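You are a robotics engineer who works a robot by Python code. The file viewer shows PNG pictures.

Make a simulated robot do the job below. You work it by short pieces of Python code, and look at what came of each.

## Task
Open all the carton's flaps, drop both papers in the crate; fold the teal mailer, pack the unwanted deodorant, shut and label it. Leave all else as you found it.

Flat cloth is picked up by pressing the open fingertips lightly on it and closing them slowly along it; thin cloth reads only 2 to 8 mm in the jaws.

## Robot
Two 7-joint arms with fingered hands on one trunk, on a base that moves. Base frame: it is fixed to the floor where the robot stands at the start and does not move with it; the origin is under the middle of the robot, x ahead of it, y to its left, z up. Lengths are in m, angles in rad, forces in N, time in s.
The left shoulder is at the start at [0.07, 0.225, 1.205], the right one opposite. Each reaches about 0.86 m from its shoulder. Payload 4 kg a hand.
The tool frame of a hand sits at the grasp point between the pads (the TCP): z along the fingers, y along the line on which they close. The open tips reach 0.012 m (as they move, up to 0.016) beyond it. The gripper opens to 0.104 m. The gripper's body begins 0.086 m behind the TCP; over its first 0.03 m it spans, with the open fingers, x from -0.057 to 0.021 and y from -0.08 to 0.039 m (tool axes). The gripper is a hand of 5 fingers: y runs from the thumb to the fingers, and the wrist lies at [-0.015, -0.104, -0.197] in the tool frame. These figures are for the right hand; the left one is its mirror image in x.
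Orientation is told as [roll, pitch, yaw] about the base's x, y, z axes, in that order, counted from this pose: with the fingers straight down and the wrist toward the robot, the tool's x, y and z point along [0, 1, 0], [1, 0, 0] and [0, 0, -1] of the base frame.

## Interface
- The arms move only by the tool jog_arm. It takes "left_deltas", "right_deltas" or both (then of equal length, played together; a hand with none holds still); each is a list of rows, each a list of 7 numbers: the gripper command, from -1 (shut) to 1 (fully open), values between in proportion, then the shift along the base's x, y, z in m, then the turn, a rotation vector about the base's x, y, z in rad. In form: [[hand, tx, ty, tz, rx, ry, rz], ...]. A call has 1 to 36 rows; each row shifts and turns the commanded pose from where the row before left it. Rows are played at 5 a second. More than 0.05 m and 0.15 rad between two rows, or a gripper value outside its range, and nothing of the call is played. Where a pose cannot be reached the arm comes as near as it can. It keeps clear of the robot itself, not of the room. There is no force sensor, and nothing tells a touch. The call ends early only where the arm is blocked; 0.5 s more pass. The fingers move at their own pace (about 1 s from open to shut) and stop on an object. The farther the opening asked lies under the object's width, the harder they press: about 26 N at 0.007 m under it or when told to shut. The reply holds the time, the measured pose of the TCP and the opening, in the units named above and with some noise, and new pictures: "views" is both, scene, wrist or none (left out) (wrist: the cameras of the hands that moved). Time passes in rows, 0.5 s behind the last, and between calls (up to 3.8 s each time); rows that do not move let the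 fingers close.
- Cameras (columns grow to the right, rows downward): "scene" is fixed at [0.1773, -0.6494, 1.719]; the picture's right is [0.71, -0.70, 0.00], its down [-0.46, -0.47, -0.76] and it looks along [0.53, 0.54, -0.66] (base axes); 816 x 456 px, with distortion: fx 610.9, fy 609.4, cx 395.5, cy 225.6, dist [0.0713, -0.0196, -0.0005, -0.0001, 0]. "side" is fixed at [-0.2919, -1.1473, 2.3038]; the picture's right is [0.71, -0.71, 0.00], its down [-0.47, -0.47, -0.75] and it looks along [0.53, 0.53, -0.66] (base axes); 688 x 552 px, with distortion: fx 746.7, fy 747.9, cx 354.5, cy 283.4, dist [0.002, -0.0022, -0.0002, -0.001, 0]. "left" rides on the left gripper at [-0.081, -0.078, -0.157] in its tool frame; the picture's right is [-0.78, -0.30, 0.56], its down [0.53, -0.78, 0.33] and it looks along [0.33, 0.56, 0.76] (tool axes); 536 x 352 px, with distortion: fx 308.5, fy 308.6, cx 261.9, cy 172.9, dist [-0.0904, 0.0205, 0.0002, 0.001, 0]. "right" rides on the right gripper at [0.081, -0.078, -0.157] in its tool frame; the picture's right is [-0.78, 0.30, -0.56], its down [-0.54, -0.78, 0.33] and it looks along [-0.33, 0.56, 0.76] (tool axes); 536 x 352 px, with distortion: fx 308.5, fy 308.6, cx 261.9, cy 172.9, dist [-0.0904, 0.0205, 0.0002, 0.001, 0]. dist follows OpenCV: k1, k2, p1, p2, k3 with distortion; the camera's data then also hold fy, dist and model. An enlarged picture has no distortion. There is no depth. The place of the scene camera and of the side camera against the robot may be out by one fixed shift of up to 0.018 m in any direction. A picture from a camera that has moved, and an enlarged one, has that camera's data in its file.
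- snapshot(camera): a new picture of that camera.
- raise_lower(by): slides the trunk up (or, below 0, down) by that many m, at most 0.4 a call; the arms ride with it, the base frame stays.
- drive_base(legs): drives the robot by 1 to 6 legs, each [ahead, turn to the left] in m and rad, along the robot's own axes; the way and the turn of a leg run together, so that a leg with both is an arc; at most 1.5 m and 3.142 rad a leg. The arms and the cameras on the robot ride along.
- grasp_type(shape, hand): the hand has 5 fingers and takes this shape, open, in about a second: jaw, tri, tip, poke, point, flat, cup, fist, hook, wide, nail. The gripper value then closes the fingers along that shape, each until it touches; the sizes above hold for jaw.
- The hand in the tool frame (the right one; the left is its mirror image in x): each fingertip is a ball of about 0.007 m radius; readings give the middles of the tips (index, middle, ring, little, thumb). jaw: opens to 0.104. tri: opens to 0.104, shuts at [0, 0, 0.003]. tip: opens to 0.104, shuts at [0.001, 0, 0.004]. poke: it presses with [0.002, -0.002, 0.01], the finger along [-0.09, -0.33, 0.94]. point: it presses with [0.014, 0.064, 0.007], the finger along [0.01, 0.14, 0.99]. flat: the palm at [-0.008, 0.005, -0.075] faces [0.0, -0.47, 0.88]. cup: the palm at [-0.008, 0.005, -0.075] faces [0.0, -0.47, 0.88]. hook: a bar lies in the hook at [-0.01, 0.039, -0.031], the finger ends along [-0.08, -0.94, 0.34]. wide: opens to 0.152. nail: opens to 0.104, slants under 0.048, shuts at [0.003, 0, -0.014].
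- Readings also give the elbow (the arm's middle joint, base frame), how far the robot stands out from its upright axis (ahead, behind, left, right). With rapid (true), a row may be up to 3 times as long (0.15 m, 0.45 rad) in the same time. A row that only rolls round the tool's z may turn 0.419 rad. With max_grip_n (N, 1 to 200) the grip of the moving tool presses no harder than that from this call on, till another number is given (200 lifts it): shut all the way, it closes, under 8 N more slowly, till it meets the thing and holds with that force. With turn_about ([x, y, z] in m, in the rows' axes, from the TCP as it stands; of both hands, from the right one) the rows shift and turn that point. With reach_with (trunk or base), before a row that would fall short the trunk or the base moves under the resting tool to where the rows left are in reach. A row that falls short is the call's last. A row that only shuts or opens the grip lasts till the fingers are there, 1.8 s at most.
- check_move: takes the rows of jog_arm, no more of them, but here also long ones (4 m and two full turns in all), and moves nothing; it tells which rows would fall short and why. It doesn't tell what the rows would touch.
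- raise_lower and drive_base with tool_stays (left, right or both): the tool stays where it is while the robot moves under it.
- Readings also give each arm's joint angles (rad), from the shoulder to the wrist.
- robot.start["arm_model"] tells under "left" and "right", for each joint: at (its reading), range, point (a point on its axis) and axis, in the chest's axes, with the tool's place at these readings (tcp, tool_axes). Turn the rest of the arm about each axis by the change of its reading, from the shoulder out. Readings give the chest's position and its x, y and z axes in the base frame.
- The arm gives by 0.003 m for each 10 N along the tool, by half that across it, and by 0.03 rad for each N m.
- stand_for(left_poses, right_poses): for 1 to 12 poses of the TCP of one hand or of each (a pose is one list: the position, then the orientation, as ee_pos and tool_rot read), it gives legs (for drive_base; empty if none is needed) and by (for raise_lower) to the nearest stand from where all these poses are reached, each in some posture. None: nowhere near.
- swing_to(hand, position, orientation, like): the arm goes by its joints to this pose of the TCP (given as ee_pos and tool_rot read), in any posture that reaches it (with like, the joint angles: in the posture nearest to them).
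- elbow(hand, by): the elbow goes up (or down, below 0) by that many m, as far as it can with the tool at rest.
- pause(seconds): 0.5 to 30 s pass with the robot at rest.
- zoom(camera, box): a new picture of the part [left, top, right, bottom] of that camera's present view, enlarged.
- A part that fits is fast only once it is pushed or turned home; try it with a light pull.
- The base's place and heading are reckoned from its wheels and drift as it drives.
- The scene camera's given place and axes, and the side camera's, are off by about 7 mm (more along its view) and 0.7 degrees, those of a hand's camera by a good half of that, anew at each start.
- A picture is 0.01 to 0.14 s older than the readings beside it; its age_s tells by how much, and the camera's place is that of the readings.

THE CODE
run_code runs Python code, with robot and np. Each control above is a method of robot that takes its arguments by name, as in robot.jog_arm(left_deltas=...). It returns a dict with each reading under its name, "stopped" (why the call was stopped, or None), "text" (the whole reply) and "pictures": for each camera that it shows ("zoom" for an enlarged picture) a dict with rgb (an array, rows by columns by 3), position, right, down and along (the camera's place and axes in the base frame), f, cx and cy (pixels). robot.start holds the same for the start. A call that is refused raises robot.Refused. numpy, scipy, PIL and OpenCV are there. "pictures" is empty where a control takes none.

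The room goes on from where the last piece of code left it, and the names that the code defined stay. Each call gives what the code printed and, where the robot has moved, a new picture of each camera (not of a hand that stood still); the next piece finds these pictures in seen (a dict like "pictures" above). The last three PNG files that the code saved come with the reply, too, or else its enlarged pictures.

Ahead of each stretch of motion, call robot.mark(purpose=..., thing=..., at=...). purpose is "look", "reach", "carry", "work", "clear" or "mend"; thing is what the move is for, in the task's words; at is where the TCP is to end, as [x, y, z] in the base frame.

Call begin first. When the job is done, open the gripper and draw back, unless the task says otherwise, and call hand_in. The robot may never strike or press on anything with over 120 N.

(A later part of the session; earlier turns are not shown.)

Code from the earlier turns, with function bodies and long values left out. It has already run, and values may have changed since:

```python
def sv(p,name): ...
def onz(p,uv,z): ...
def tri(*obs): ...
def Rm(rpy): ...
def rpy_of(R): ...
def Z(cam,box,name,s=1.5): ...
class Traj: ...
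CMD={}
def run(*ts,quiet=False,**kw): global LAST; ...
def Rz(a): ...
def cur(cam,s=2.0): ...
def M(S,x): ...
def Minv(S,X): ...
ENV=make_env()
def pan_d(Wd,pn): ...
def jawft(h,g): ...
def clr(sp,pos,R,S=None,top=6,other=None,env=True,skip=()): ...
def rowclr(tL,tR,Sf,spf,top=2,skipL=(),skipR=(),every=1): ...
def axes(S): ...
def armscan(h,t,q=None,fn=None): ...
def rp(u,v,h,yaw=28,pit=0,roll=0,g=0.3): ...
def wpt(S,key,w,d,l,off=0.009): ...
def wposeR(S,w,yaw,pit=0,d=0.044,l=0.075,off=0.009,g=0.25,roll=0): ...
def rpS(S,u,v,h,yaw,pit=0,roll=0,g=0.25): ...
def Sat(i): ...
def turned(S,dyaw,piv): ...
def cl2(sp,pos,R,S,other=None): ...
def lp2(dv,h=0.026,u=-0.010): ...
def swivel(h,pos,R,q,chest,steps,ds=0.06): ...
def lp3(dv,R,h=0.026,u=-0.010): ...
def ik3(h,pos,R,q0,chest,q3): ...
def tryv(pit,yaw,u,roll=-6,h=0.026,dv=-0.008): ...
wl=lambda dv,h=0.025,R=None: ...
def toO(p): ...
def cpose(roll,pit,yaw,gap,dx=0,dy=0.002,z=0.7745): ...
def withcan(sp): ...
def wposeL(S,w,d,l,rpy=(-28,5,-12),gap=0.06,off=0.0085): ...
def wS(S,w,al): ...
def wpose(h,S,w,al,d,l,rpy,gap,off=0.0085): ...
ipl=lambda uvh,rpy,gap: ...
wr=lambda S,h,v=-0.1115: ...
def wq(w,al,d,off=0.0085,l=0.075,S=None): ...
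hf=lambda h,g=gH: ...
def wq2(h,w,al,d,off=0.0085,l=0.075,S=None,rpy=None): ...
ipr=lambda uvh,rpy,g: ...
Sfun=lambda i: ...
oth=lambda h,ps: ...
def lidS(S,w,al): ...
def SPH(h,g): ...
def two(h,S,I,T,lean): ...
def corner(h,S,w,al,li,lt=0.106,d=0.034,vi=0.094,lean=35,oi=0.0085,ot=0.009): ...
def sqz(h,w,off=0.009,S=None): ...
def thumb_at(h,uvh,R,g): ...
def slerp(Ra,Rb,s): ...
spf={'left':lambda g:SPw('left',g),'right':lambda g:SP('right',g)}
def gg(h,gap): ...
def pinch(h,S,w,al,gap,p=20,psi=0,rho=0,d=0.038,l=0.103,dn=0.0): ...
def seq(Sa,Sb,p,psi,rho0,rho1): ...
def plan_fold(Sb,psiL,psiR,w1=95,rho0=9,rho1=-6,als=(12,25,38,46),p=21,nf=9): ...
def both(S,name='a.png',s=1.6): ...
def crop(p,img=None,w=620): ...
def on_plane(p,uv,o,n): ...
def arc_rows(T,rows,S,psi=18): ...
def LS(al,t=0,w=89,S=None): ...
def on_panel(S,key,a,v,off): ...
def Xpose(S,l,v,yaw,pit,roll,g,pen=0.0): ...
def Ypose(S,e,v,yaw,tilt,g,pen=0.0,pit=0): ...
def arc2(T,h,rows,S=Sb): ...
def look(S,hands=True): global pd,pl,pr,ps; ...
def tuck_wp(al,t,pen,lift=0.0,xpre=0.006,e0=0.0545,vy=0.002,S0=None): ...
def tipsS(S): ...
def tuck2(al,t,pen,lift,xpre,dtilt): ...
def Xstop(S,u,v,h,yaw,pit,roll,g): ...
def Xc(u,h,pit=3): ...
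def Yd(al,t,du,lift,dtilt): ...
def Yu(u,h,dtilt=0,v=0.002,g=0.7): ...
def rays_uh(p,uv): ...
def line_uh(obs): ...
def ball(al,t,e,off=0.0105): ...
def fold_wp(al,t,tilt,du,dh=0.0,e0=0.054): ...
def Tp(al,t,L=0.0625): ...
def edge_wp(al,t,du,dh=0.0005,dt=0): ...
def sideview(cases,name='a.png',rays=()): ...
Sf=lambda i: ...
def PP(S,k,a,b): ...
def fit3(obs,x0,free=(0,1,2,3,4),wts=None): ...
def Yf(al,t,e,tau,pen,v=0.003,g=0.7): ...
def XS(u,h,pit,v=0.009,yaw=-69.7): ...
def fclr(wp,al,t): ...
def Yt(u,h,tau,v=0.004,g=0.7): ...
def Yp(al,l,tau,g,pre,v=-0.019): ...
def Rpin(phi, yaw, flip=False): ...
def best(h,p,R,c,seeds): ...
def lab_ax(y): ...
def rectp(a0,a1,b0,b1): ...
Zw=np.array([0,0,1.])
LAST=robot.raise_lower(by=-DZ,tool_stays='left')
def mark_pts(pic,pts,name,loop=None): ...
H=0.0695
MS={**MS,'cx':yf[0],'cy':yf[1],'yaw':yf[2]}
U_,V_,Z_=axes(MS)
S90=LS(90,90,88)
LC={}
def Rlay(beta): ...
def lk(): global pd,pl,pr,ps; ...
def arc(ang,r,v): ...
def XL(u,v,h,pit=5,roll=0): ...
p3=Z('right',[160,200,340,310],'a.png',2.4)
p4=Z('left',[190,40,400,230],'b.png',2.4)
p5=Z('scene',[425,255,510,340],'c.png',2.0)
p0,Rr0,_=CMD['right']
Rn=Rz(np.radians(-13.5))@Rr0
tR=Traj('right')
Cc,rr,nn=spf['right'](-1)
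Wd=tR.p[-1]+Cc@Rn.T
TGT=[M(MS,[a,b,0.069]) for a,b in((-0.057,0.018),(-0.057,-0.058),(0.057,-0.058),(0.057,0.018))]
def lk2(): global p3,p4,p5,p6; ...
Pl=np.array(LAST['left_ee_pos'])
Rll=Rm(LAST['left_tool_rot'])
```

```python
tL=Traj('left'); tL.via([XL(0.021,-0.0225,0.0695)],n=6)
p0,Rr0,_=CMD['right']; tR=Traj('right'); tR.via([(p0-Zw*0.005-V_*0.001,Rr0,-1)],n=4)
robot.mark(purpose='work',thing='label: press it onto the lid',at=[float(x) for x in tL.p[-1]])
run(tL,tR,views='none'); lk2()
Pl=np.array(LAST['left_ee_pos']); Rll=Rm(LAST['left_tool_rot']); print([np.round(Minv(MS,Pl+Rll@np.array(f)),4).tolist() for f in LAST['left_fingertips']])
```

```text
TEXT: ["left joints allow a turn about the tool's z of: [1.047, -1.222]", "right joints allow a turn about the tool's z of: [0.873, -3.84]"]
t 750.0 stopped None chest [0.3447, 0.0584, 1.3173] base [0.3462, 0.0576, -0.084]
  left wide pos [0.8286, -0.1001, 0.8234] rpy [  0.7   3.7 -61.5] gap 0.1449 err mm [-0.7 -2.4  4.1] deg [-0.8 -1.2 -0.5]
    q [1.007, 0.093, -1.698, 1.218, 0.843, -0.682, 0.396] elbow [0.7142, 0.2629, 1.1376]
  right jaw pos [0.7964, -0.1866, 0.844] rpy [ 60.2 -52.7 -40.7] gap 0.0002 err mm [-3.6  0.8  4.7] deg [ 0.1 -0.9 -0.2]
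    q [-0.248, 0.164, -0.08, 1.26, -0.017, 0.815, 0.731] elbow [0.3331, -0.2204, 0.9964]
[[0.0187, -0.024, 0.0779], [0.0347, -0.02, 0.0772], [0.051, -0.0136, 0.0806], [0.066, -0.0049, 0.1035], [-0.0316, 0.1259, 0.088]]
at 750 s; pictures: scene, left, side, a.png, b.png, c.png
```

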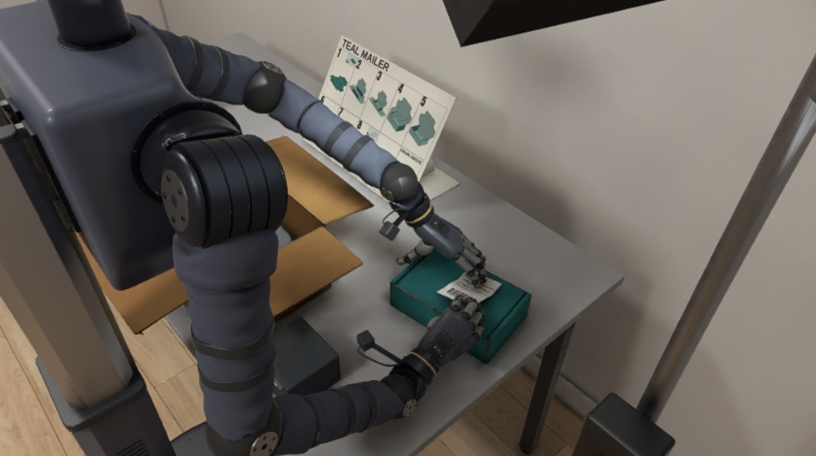

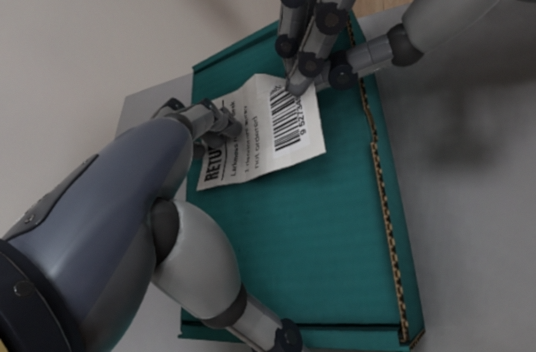

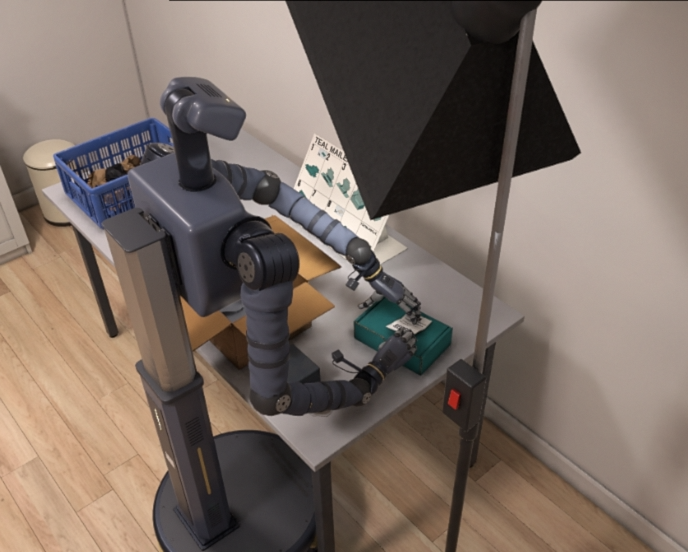

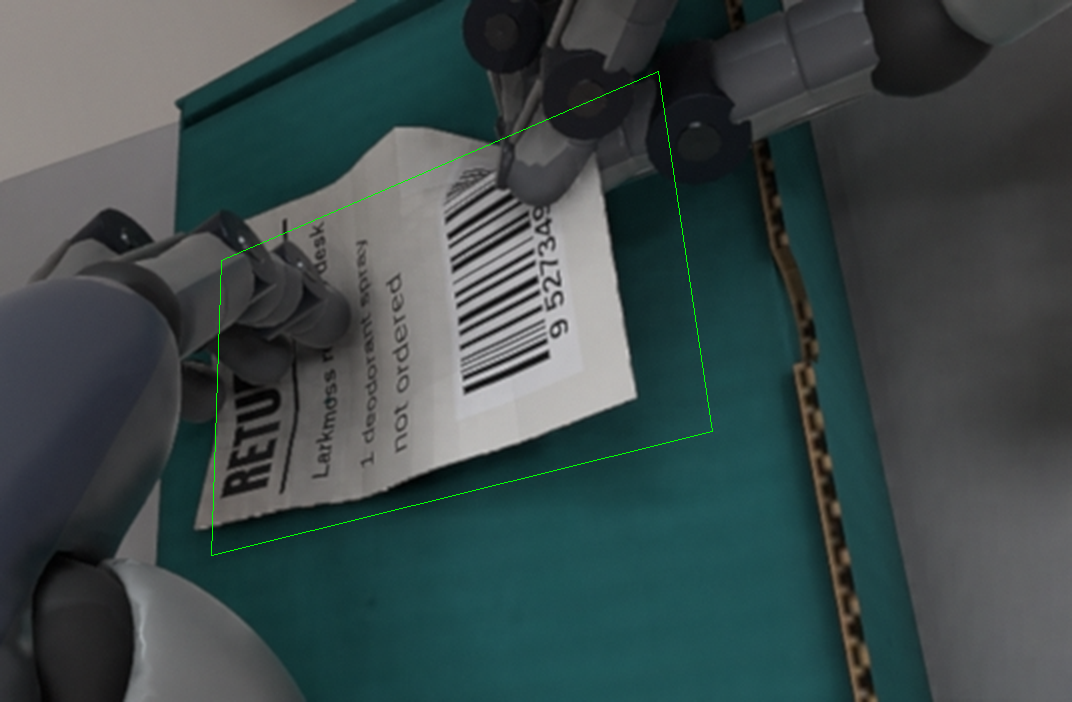

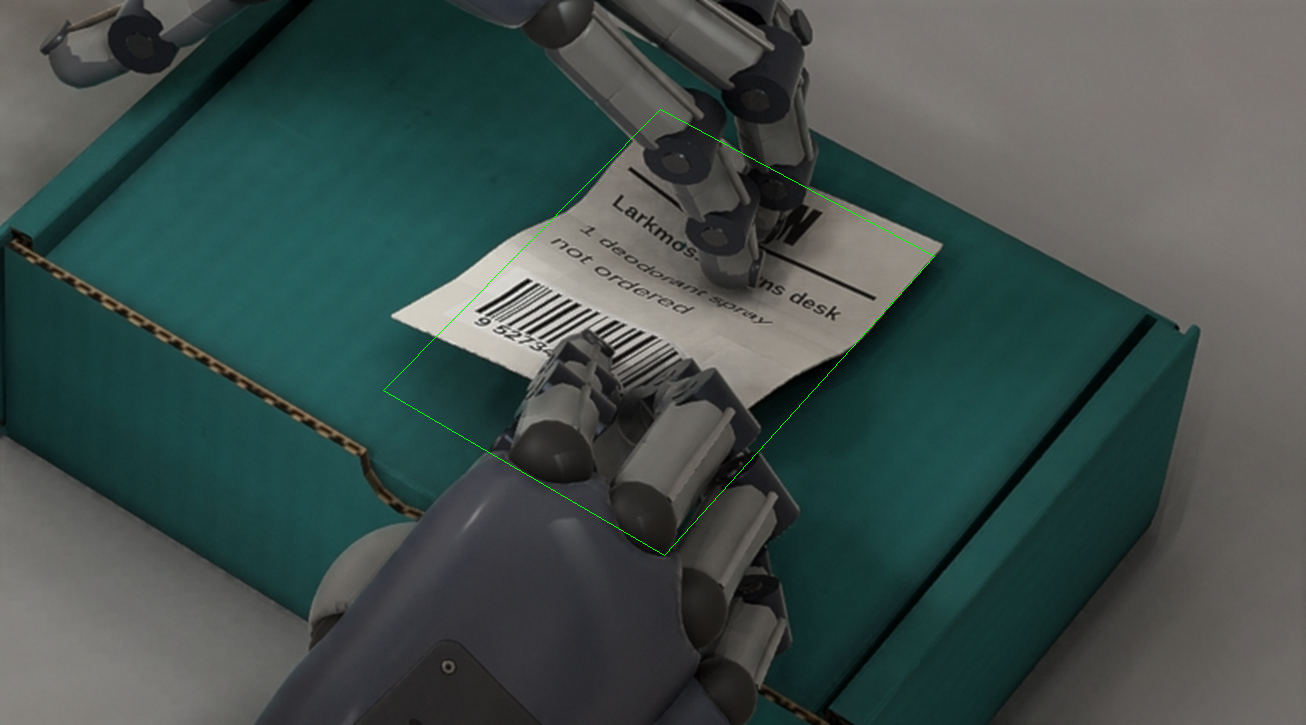

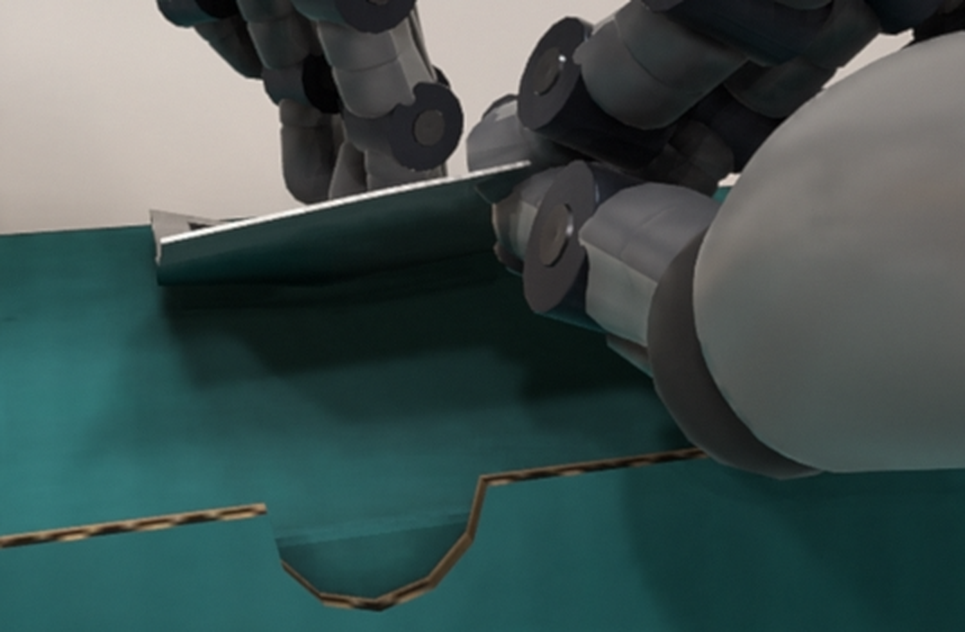

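```python
def YS(u,v,h,tau=20,g=1.0,yaw=None):
    R=Rpin(90-tau,MS['yaw'] if yaw is None else yaw); return (M(MS,[u,v,h])-R@np.array(jawft('right',g))[1]+np.array([0.002,-0.0005,-0.001]),R,g)
p0,Rr0,_=CMD['right']; wH=YS(-0.018,-0.008,0.105)
tR=Traj('right'); tR.add(p0+Zw*0.003,Rr0,-0.6); tR.add(p0+Zw*0.006-U_*0.004,Rr0,-0.6)
tR.via([(p0-U_*0.035+Zw*0.012,Rr0,-0.6),(p0-U_*0.05+Zw*0.035,slerp(Rr0,wH[1],0.45),-0.6),(wH[0]-U_*0.012+Zw*0.012,slerp(Rr0,wH[1],0.9),-0.6),(wH[0],wH[1],-0.6)],v=0.014,w=0.12,smooth=0.01,ease=(False,True))
for i in range(9,len(tR.g)): tR.g[i]=1.0
print(len(tR)); rowclr(None,tR,S90,spf,top=3,every=1); print(armscan('right',tR))
oth=(spf['left'](0.9),CMD['left'][0]+Zw*0.006,CMD['left'][1])
for u,v in((-0.005,-0.008),(-0.012,-0.008),(-0.005,-0.036),(0.0,-0.036)):
    w=YS(u,v,0.076); print(u,v,clr(spf['right'](1.0),w[0],w[1],S90,top=4,other=oth,skip=('lid',)))
w=YS(0,-0.008,0.076); print([np.round(Minv(MS,w[0]+w[1]@np.array(f)),4).tolist() for f in jawft('right',1.0)])
```

```text
14
0  || R 1.6 lid lit3- | 2.0 lid thN- | 4.2 lid ring3-
1  || R -1.9 lid thN- | -0.8 lid th3- | 0.8 lid th2-
2  || R -0.4 lid thN- | 2.2 lid th3- | 3.9 F th2+
3  || R 2.1 lid thN- | 4.7 lid th3- | 5.6 tuck th3+
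4  || R 5.0 F thN+ | 5.0 lid thN- | 5.0 tuck thN-
5  || R 11.3 F thN- | 13.3 lid thN- | 13.3 tuck thN-
6  || R 19.6 F thN- | 21.9 lid thN- | 21.9 tuck thN-
7  || R 28.3 F thN- | 30.5 lid thN- | 30.5 tuck thN-
8  || R 35.8 F thN- | 38.1 lid thN- | 38.1 tuck thN-
9  || R 
10  || R 30.5 other idxN+ | 31.9 other idx3+
11  || R 18.7 other idxN+ | 21.7 other idx3+ | 29.4 other midN+
12  || R 14.0 other idxN+ | 16.8 other idx3+ | 20.1 other midN+
13  || R 13.0 other idxN+ | 14.3 other midN+ | 15.5 other idx2+
14  || R 12.3 other mid2+ | 12.3 other midN+ | 12.9 other idxN+
([282, 282, 282, 280, 279, 276, 272, 269, 264, 260, 260, 259, 256, 250, 246], array([-0.2732,  0.5095, -0.3931,  1.9581, -0.1338, -0.5671,  0.5701]))
-0.005 -0.008 7.4 other ringN+ | 10.6 other ring3+ | 10.9 other midN+ | 11.2 other mid2+
-0.012 -0.008 14.3 other ringN+ | 16.9 other midN+ | 17.4 other ring3+ | 17.5 other mid2+
-0.005 -0.036 7.2 other idxN+ | 10.6 other idx3+ | 12.0 other midN+ | 14.3 other mid2+
0.0 -0.036 2.2 other idxN+ | 5.7 other idx3+ | 8.5 other midN+ | 10.2 other mid2+
[[0.0016, 0.0082, 0.0759], [0.0019, -0.0088, 0.075], [0.0015, -0.0258, 0.0791], [-0.0078, -0.0408, 0.0959], [-0.1106, 0.0022, 0.0362]]
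at 750 s; pictures: none, as the robot has not moved
```

```python
for i in (1,2,3): tR.p[i]=tR.p[i]+Zw*0.002
robot.mark(purpose='clear',thing='label: let go of its near end',at=[float(x) for x in tR.p[-1]])
run(tR,views='none')
def lk2():
    global p3,p4,p5,p6
    p4=Z('left',[190,40,400,240],None,2.0); p5=Z('scene',[415,255,520,340],None,1.6); p6=Z('side',[370,295,440,350],None,1.4); p3=cur('right',2.0)
    mark_pts(p4,[],'a.png',TGT); mark_pts(p6,[],'b.png',TGT); mark_pts(p3,[],'c.png',TGT)
lk2()
```

```text
TEXT: ["right joints allow a turn about the tool's z of: [0.698, -1.047]"]
t 753.2 stopped None chest [0.3456, 0.0572, 1.3171] base [0.3462, 0.0576, -0.084]
  right jaw pos [0.764, -0.1596, 0.8402] rpy [  0.1 -20.3   7.9] gap 0.0979 err mm [-2.2 -0.6  1.3] deg [ 0.1 -0.3 -0. ]
    q [-0.286, 0.504, -0.387, 1.972, -0.143, -0.569, 0.569] elbow [0.32, -0.3173, 1.0324]
at 754 s; pictures: scene, right, side, a.png, b.png, c.png
```

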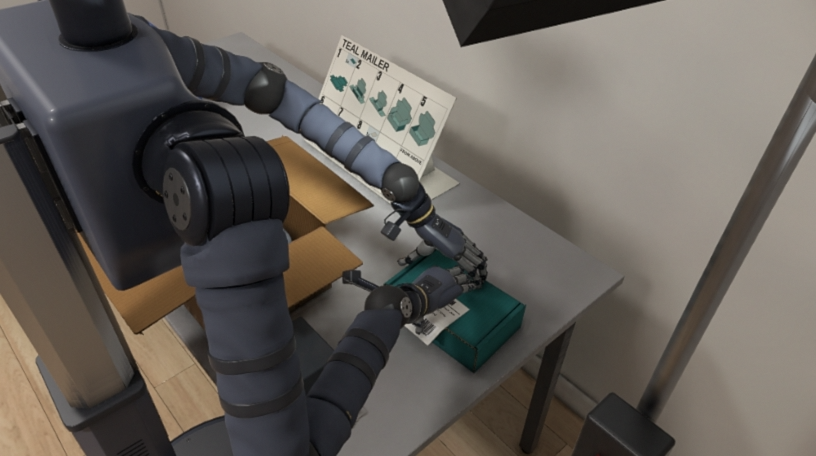

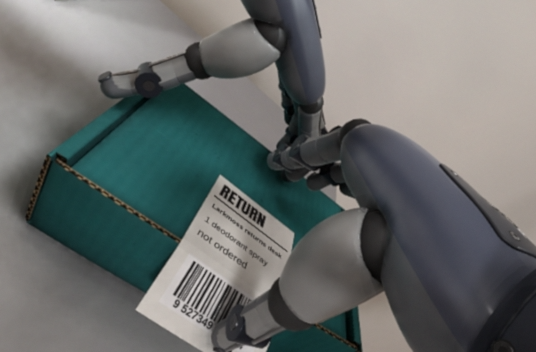

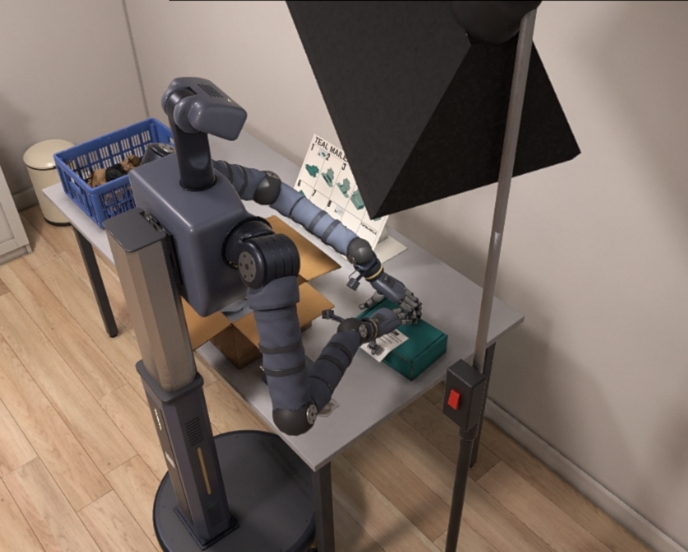

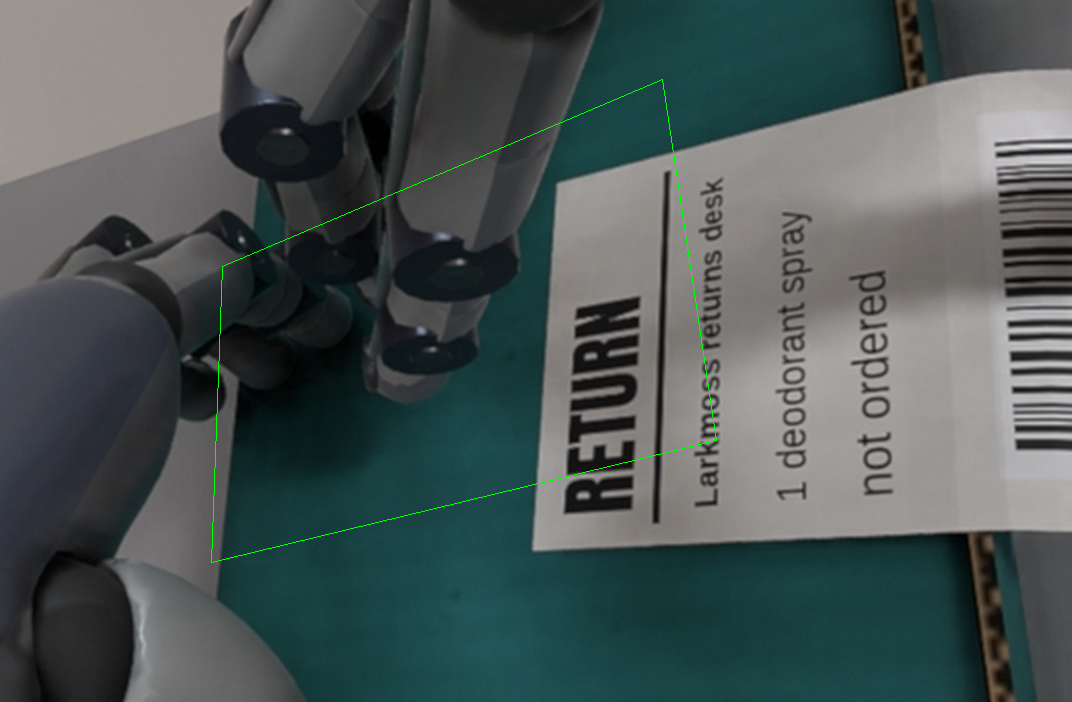

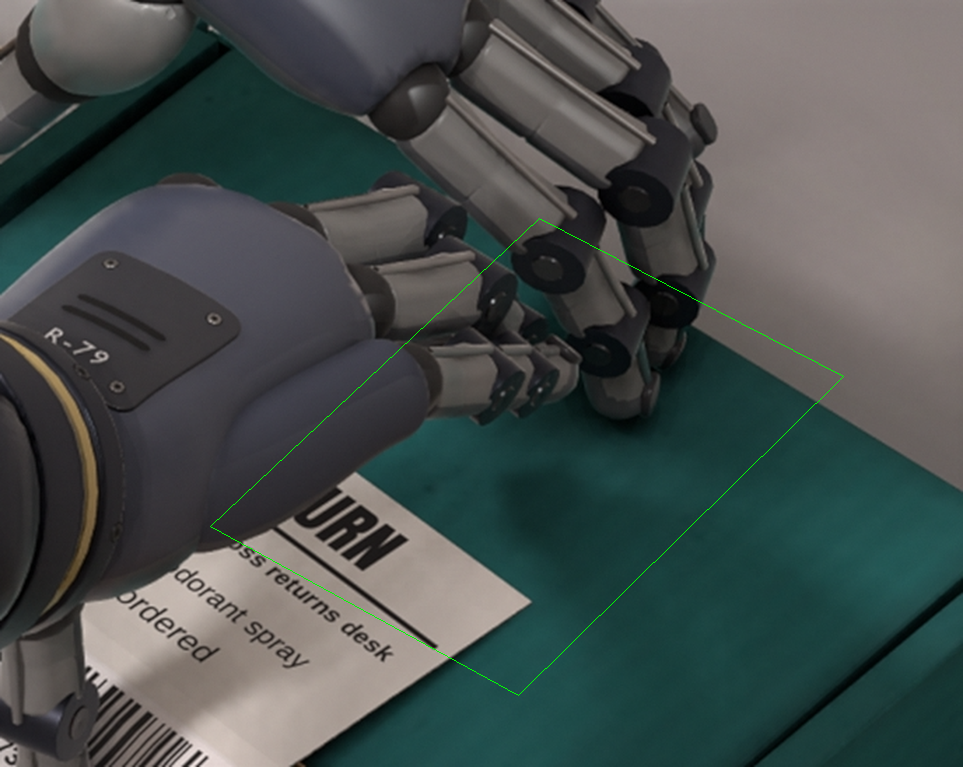

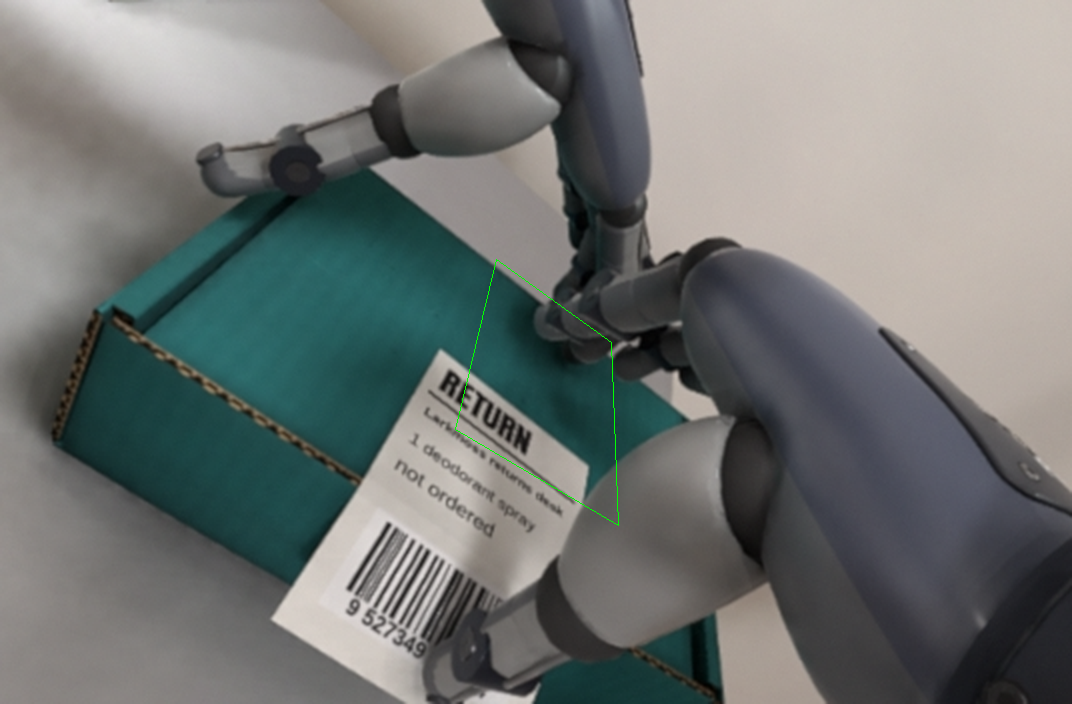

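```python
pd=Z('side',[345,290,455,385],'a.png',1.7); ps=Z('scene',[380,245,535,380],'b.png',1.7); pl=cur('left',2.0); pr=cur('right',2.0); sv(pl,'c.png')
print(LAST['right_fingertips'])
```

```text
[[0.0055, 0.0566, 0.0037], [-0.011, 0.0593, 0.0039], [-0.0272, 0.0589, 0.0], [-0.0428, 0.0577, -0.0194], [0.0005, -0.0597, 0.0026]]
at 759 s; pictures: a.png, b.png, c.png
```

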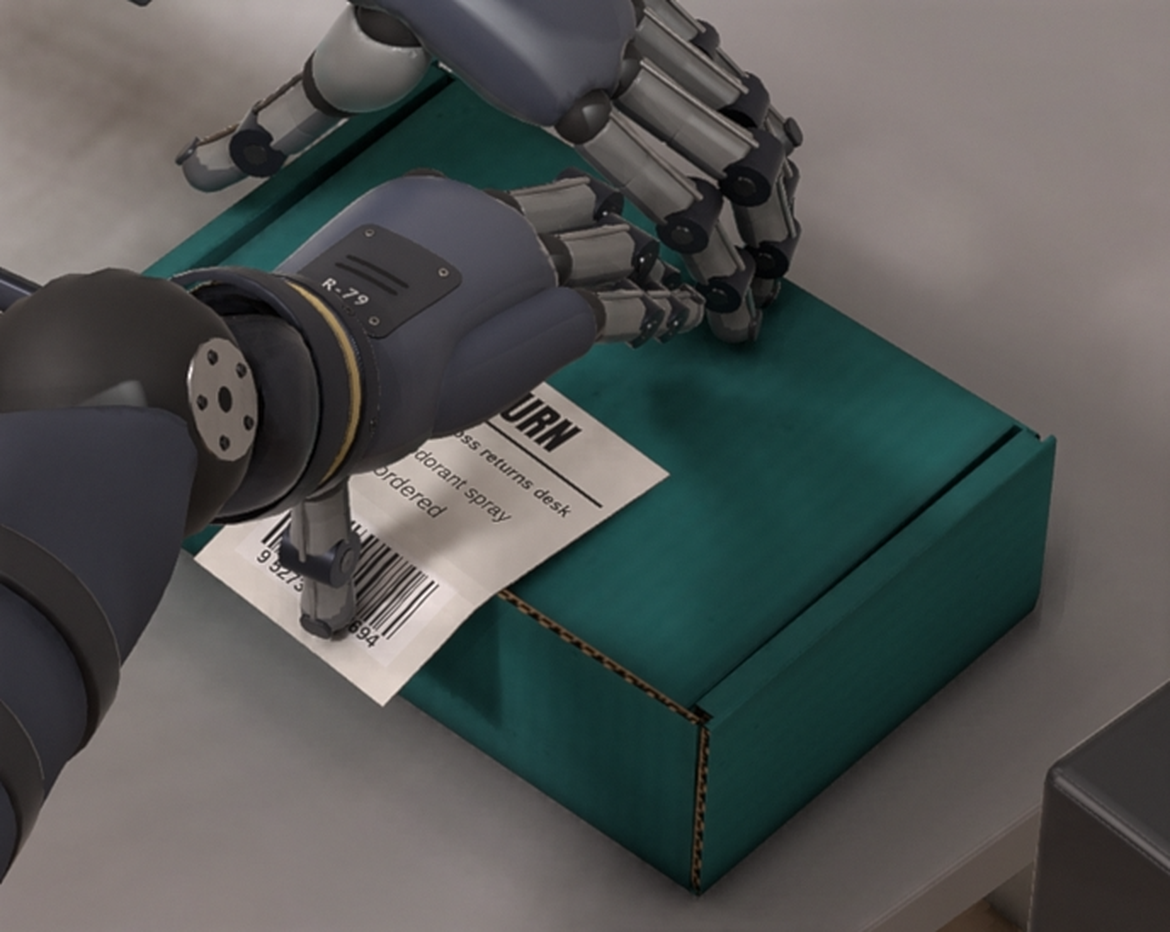

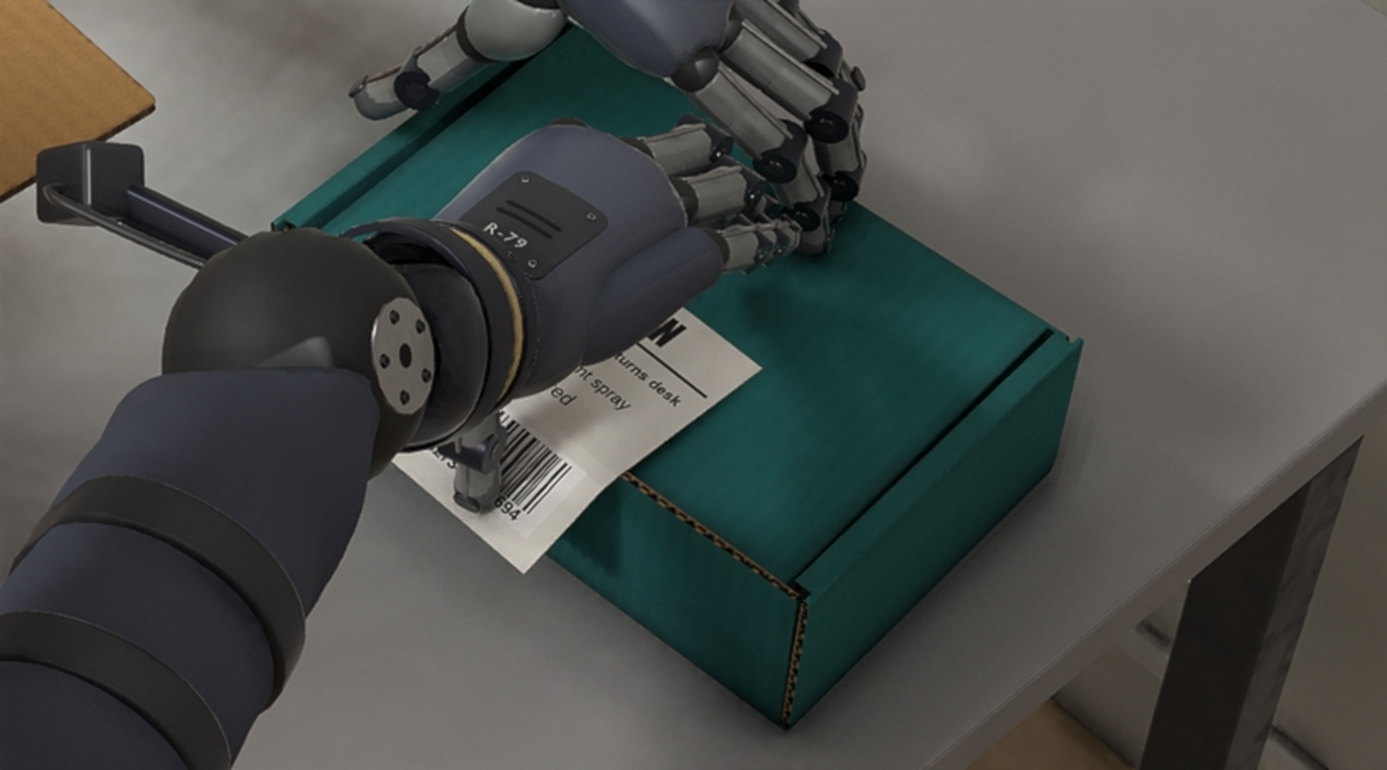

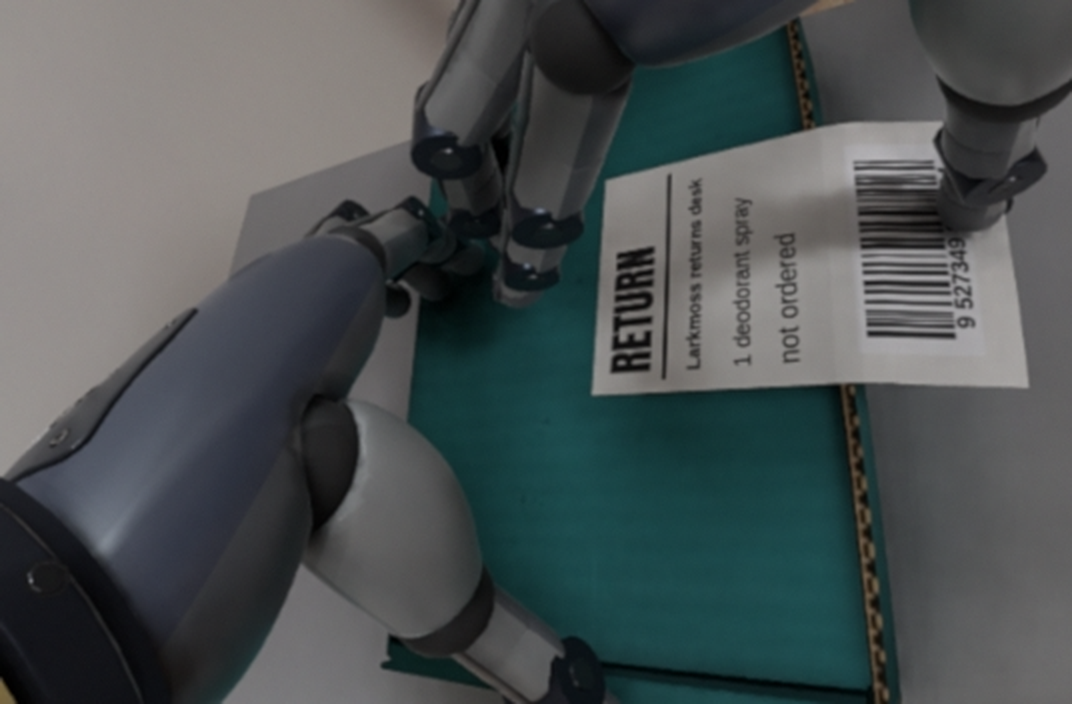

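```python
x0=[MS['cx']-0.02,MS['cy'],MS['yaw']-5,90,90]
oo=[(pd,(708,729),'uvh',[-0.074,-0.117,H],0),(pd,(1055,436),'uvh',[0.074,-0.117,H],0),(pd,(697,896),'uvh',[-0.074,-0.117,0],0),
(ps,(272,222),'uvh',[-0.074,0.117,H],0),(ps,(806,600),'uvh',[-0.074,-0.117,H],0),(ps,(1082,339),'uvh',[0.074,-0.117,H],0),
(pl,(382,666),'uvh',[0.074,0.117,H],0),(pr,(96,311),'uvh',[-0.074,0.117,H],0)]
Tf,yf=fit3(oo,x0,free=(0,1,2))
MS={**MS,'cx':yf[0],'cy':yf[1],'yaw':yf[2]}; U_,V_,Z_=axes(MS); S90=LS(90,90,88)
for nm,o in (('nL',((pd,(194,558)),(pl,(1029,388)),(pr,(271,620)))),('nR',((pd,(384,706)),(ps,(524,573)))),('fL',((pl,(592,396)),(pr,(441,349)))),('fR',((pd,(669,474)),(ps,(762,369)),(pl,(606,180)),(pr,(588,465)))),('kinkR',((pd,(478,607)),(ps,(603,489)),(pl,(843,123))))):
    X,e=tri(*o); LC[nm]=X; print(nm,'uvh',np.round(Minv(MS,X),4),e)
Pm=np.array(LAST['right_ee_pos']); Rmm=Rm(LAST['right_tool_rot']); print([np.round(Minv(MS,Pm+Rmm@np.array(f)),4).tolist() for f in LAST['right_fingertips']])
Pl=np.array(LAST['left_ee_pos']); Rll=Rm(LAST['left_tool_rot']); print([np.round(Minv(MS,Pl+Rll@np.array(f)),4).tolist() for f in LAST['left_fingertips']])
p4=Z('left',[430,50,536,140],'a.png',2.0); p3=Z('right',[180,290,290,352],'b.png',2.0); p6=Z('side',[362,335,392,365],'c.png',1.6)
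```

```text
[ 0.8168 -0.1528  3.0858 90.     90.    ] [2, -2, -5, 4, 2, 2, 1, -1, 4, 3, -2, 3, 3, 6, 3, -6]
nL uvh [-0.1134  0.0369  0.0549] [0.0006, 0.0009, 0.001]
nR uvh [-0.116  -0.0364  0.0515] [0.0003, 0.0003]
fL uvh [-0.0002  0.0286  0.0654] [0.0003, 0.0003]
fR uvh [-0.0076 -0.0464  0.0677] [0.0002, 0.0003, 0.001, 0.0008]
kinkR uvh [-0.083  -0.0413  0.069 ] [0.0001, 0.001, 0.0009]
[[0.0006, 0.0061, 0.1051], [0.0046, -0.0101, 0.1058], [0.0043, -0.0264, 0.1093], [-0.0023, -0.0426, 0.1271], [-0.108, -0.0081, 0.0658]]
[[0.044, -0.0238, 0.0764], [0.0601, -0.018, 0.0751], [0.0754, -0.0107, 0.0788], [0.0897, -0.0007, 0.1015], [-0.0181, 0.1216, 0.0862]]
at 762 s; pictures: a.png, b.png, c.png
```

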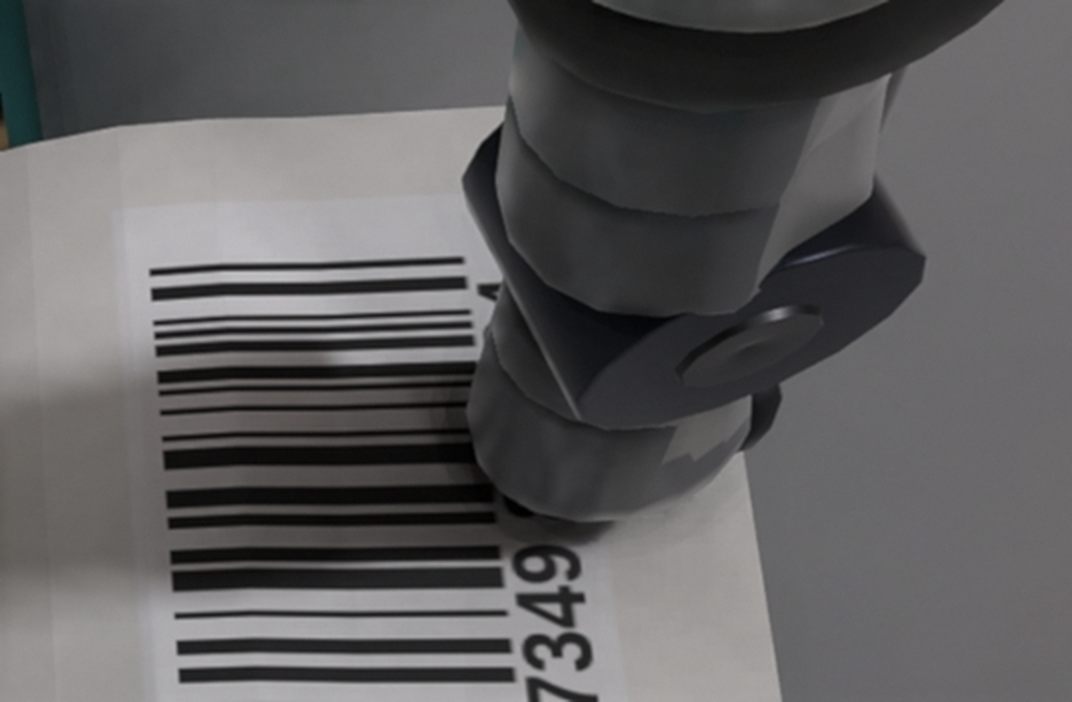

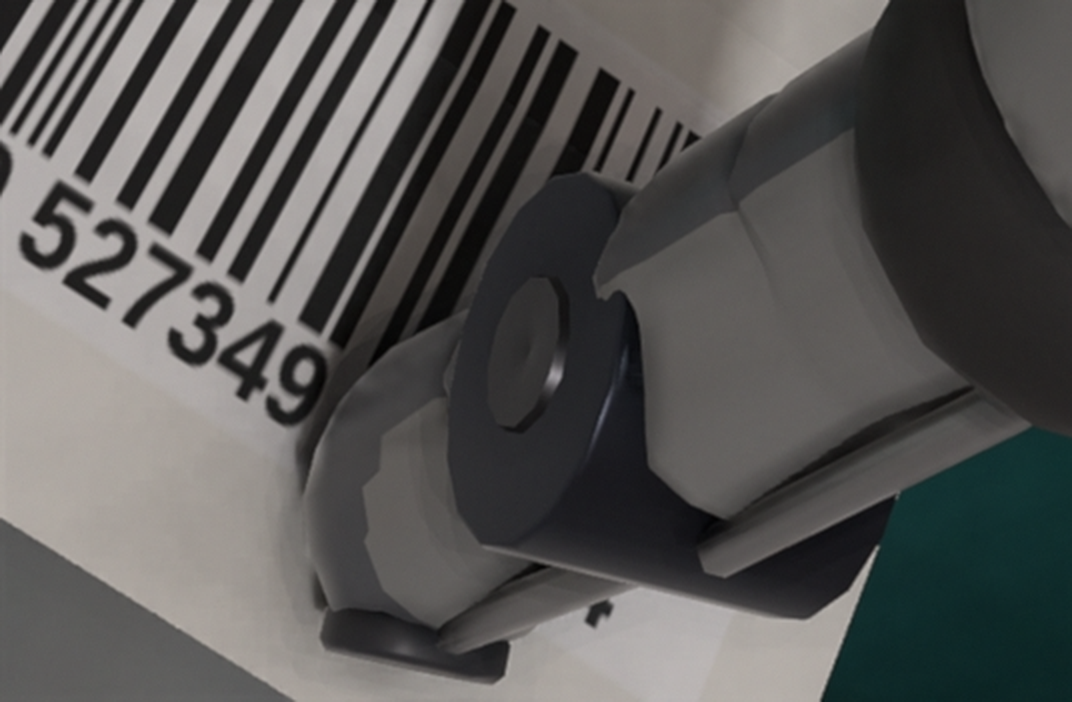

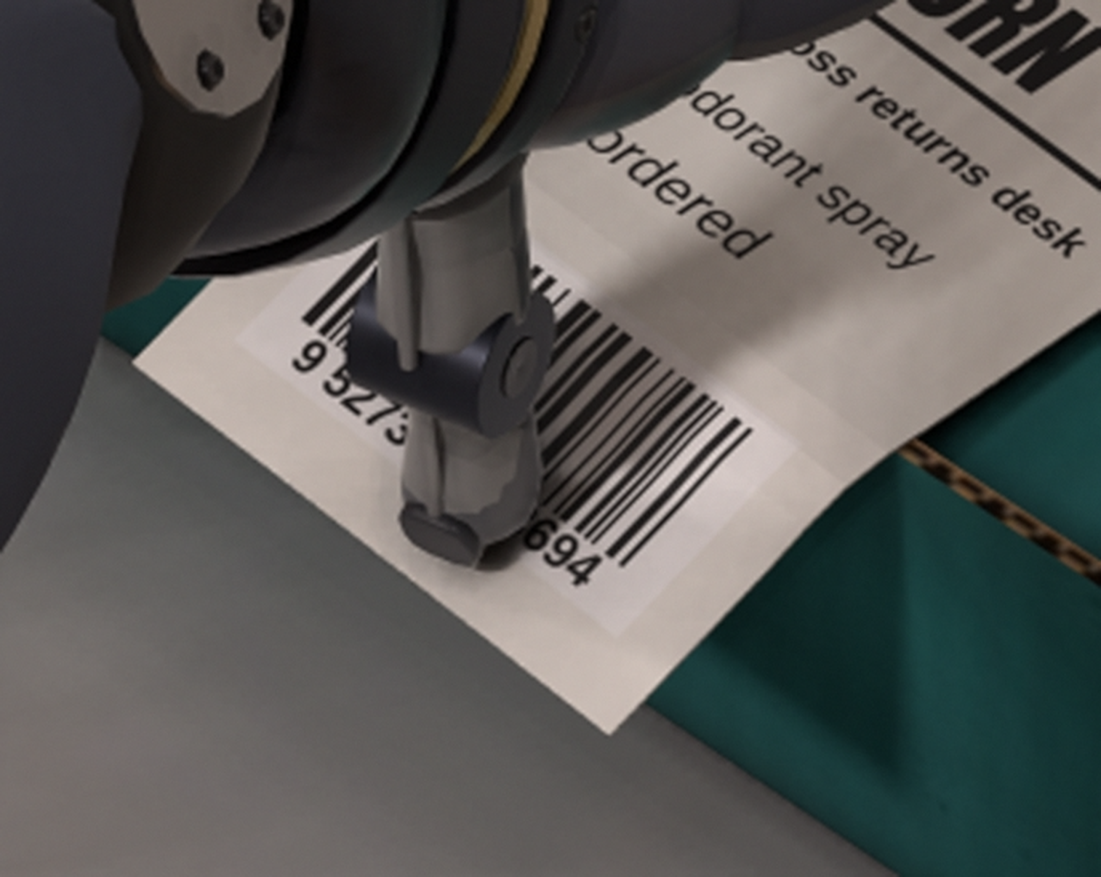

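```python
LY=MS['yaw']-4.5
def Rpp(beta,rel,ly):
    a0,b0=lab_ax(ly); b=np.radians(beta); a=a0*np.cos(b)-Zw*np.sin(b); n=np.cross(a,b0); r=np.radians(rel)
    z=a*np.cos(r)+b0*np.sin(r); x=np.cross(n,z); return np.column_stack([x,n,z])
BET=32; REL=20
Rq=Rpp(BET,REL,LY); print(np.round(np.degrees(rpy_of(Rq)),1))
Pq=M(MS,[-0.103,-0.002,0.0775])
for g in(-0.3,-1): print(g,clr(spf['right'](g),Pq,Rq,S90,top=6),[np.round(Minv(MS,Pq+Rq@np.array(f)),4).tolist() for f in jawft('right',g)])
def TH(u,v,h,R,g): return (M(MS,[u,v,h])-R@np.array(jawft('right',g))[4]+np.array([0.002,0,-0.001]),R,g)
p0,Rr0,_=CMD['right']
tR=Traj('right'); tR.via([TH(-0.113,-0.008,0.079,slerp(Rr0,Rq,0.12),1.0),TH(-0.135,-0.005,0.082,slerp(Rr0,Rq,0.5),0.4),TH(-0.142,-0.002,0.066,slerp(Rr0,Rq,0.9),-0.2),TH(-0.138,0.001,0.056,Rq,-0.3)],n=10,v=0.012,w=0.1,smooth=0.008)
print(np.round(tR.g,2)); rowclr(None,tR,S90,spf,top=3,every=2); print(armscan('right',tR)); print(robot.check_move(right_deltas=tR.rows())['text'][:60])
print([np.round(Minv(MS,p+R@np.array(jawft('right',g))[4]),3).tolist() for p,R,g in zip(tR.p,tR.R,tR.g)])
```

```text
[ 20.  -58.   -1.4]
-0.3 15.8 dispR cam+ | 15.9 disp cam+ | 20.1 F ring3- | 20.5 F mid3- | 21.3 F ringN+ | 21.3 lid ring3- [[-0.088, 0.0037, 0.0981], [-0.084, -0.0125, 0.0949], [-0.0833, -0.0293, 0.0948], [-0.0918, -0.0478, 0.0995], [-0.1147, -0.0002, 0.054]]
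-1 10.0 F ringN- | 10.8 F midN- | 12.6 lid ringN- | 12.6 tuck ringN- | 13.4 lid midN- | 13.4 tuck midN- [[-0.0973, 0.0046, 0.0825], [-0.0936, -0.0117, 0.0795], [-0.093, -0.0282, 0.0794], [-0.0985, -0.0461, 0.0843], [-0.1048, -0.0008, 0.0692]]
[ 1.    1.    1.    0.83  0.67  0.5   0.32  0.11 -0.1  -0.25 -0.3 ]
0  || R 12.3 other mid2+ | 12.3 other midN+ | 12.9 other idxN+
2  || R 8.9 other idxN+ | 11.5 other idx3+ | 14.5 other midN+
4  || R 36.6 other idxN+ | 39.5 other idx3+
6  || R 
8  || R 
10  || R 17.2 dispR cam+ | 17.3 disp cam+ | 30.0 F ringN-
([247, 249, 253, 262, 272, 280, 288, 298, 299, 299, 299], array([-0.5453,  0.1911, -0.0377,  1.5115, -0.2658,  0.7794,  0.5428]))
every row is in reach
right fingertips at the last pose, as 
[[-0.106, -0.008, 0.065], [-0.108, -0.008, 0.07], [-0.112, -0.008, 0.076], [-0.117, -0.007, 0.078], [-0.123, -0.006, 0.079], [-0.129, -0.006, 0.08], [-0.134, -0.005, 0.078], [-0.136, -0.004, 0.072], [-0.138, -0.002, 0.067], [-0.138, -0.0, 0.06], [-0.136, 0.001, 0.055]]
at 764 s; pictures: scene, side
```

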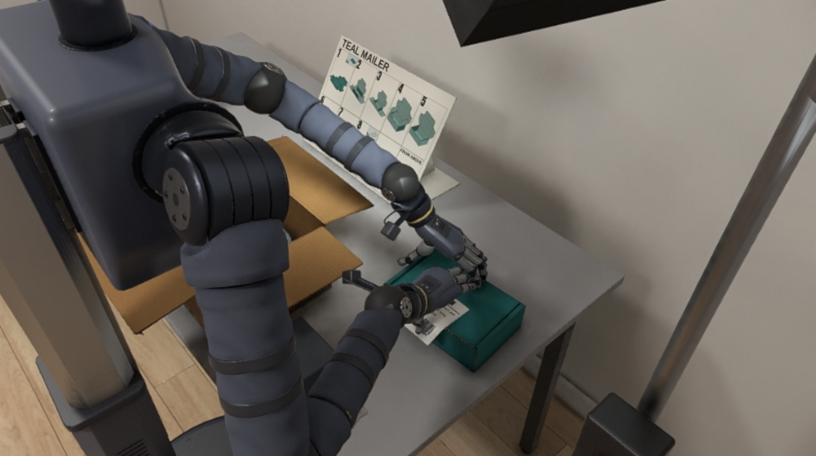

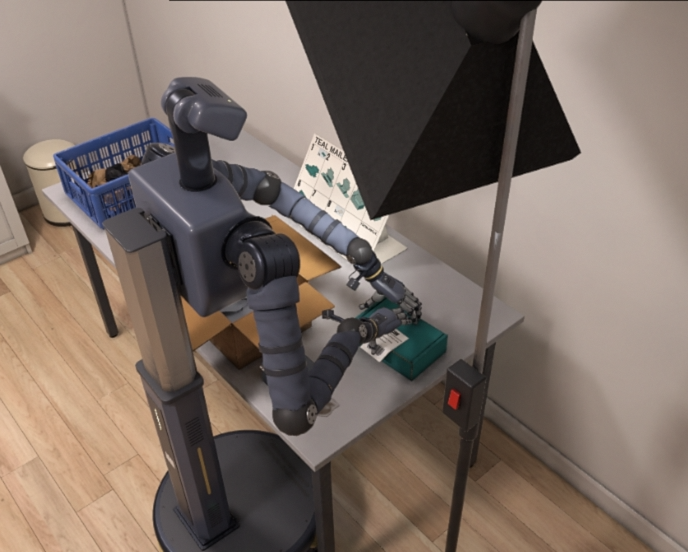

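```python
tR=Traj('right'); tR.via([TH(-0.109,-0.008,0.088,slerp(Rr0,Rq,0.15),1.0),TH(-0.135,-0.007,0.089,slerp(Rr0,Rq,0.55),0.4),TH(-0.143,-0.005,0.068,slerp(Rr0,Rq,0.9),-0.2),TH(-0.138,-0.003,0.056,Rq,-0.3)],n=11,v=0.012,w=0.1,smooth=0.008)
rowclr(None,tR,S90,spf,top=2,every=2)
robot.mark(purpose='mend',thing='label: take it again by its overhanging end',at=[float(x) for x in tR.p[-1]])
run(tR,views='none')
def lk3():
    global pd,ps,pl,pr
    pd=Z('side',[345,290,455,385],'b.png',1.5); pl=cur('left',1.8); pr=Z('right',[110,130,380,330],'c.png',2.0); ps=Z('scene',[380,245,535,380],None,1.5); sv(pl,'a.png')
lk3()
```

```text
0  || R 12.3 other mid2+ | 12.3 other midN+
2  || R 2.6 other idxN+ | 5.0 other idx3+
4  || R 22.4 other idxN+ | 26.0 other idx3+
6  || R 
8  || R 
10  || R 27.9 dispR cam+ | 28.2 disp cam+
TEXT: ["right joints allow a turn about the tool's z of: [0.873, -3.316]"]
t 767.3 stopped None chest [0.3456, 0.057, 1.3171] base [0.3462, 0.0576, -0.084]
  right jaw pos [0.6909, -0.163, 0.8311] rpy [ 20.4 -58.3  -1.6] gap 0.0358 err mm [-2.   1.4  1.3] deg [ 0.2 -0.3  0.1]
    q [-0.552, 0.213, -0.054, 1.52, -0.23, 0.778, 0.525] elbow [0.2408, -0.2259, 1.0311]
at 767 s; pictures: scene, right, side, b.png, c.png, a.png
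```

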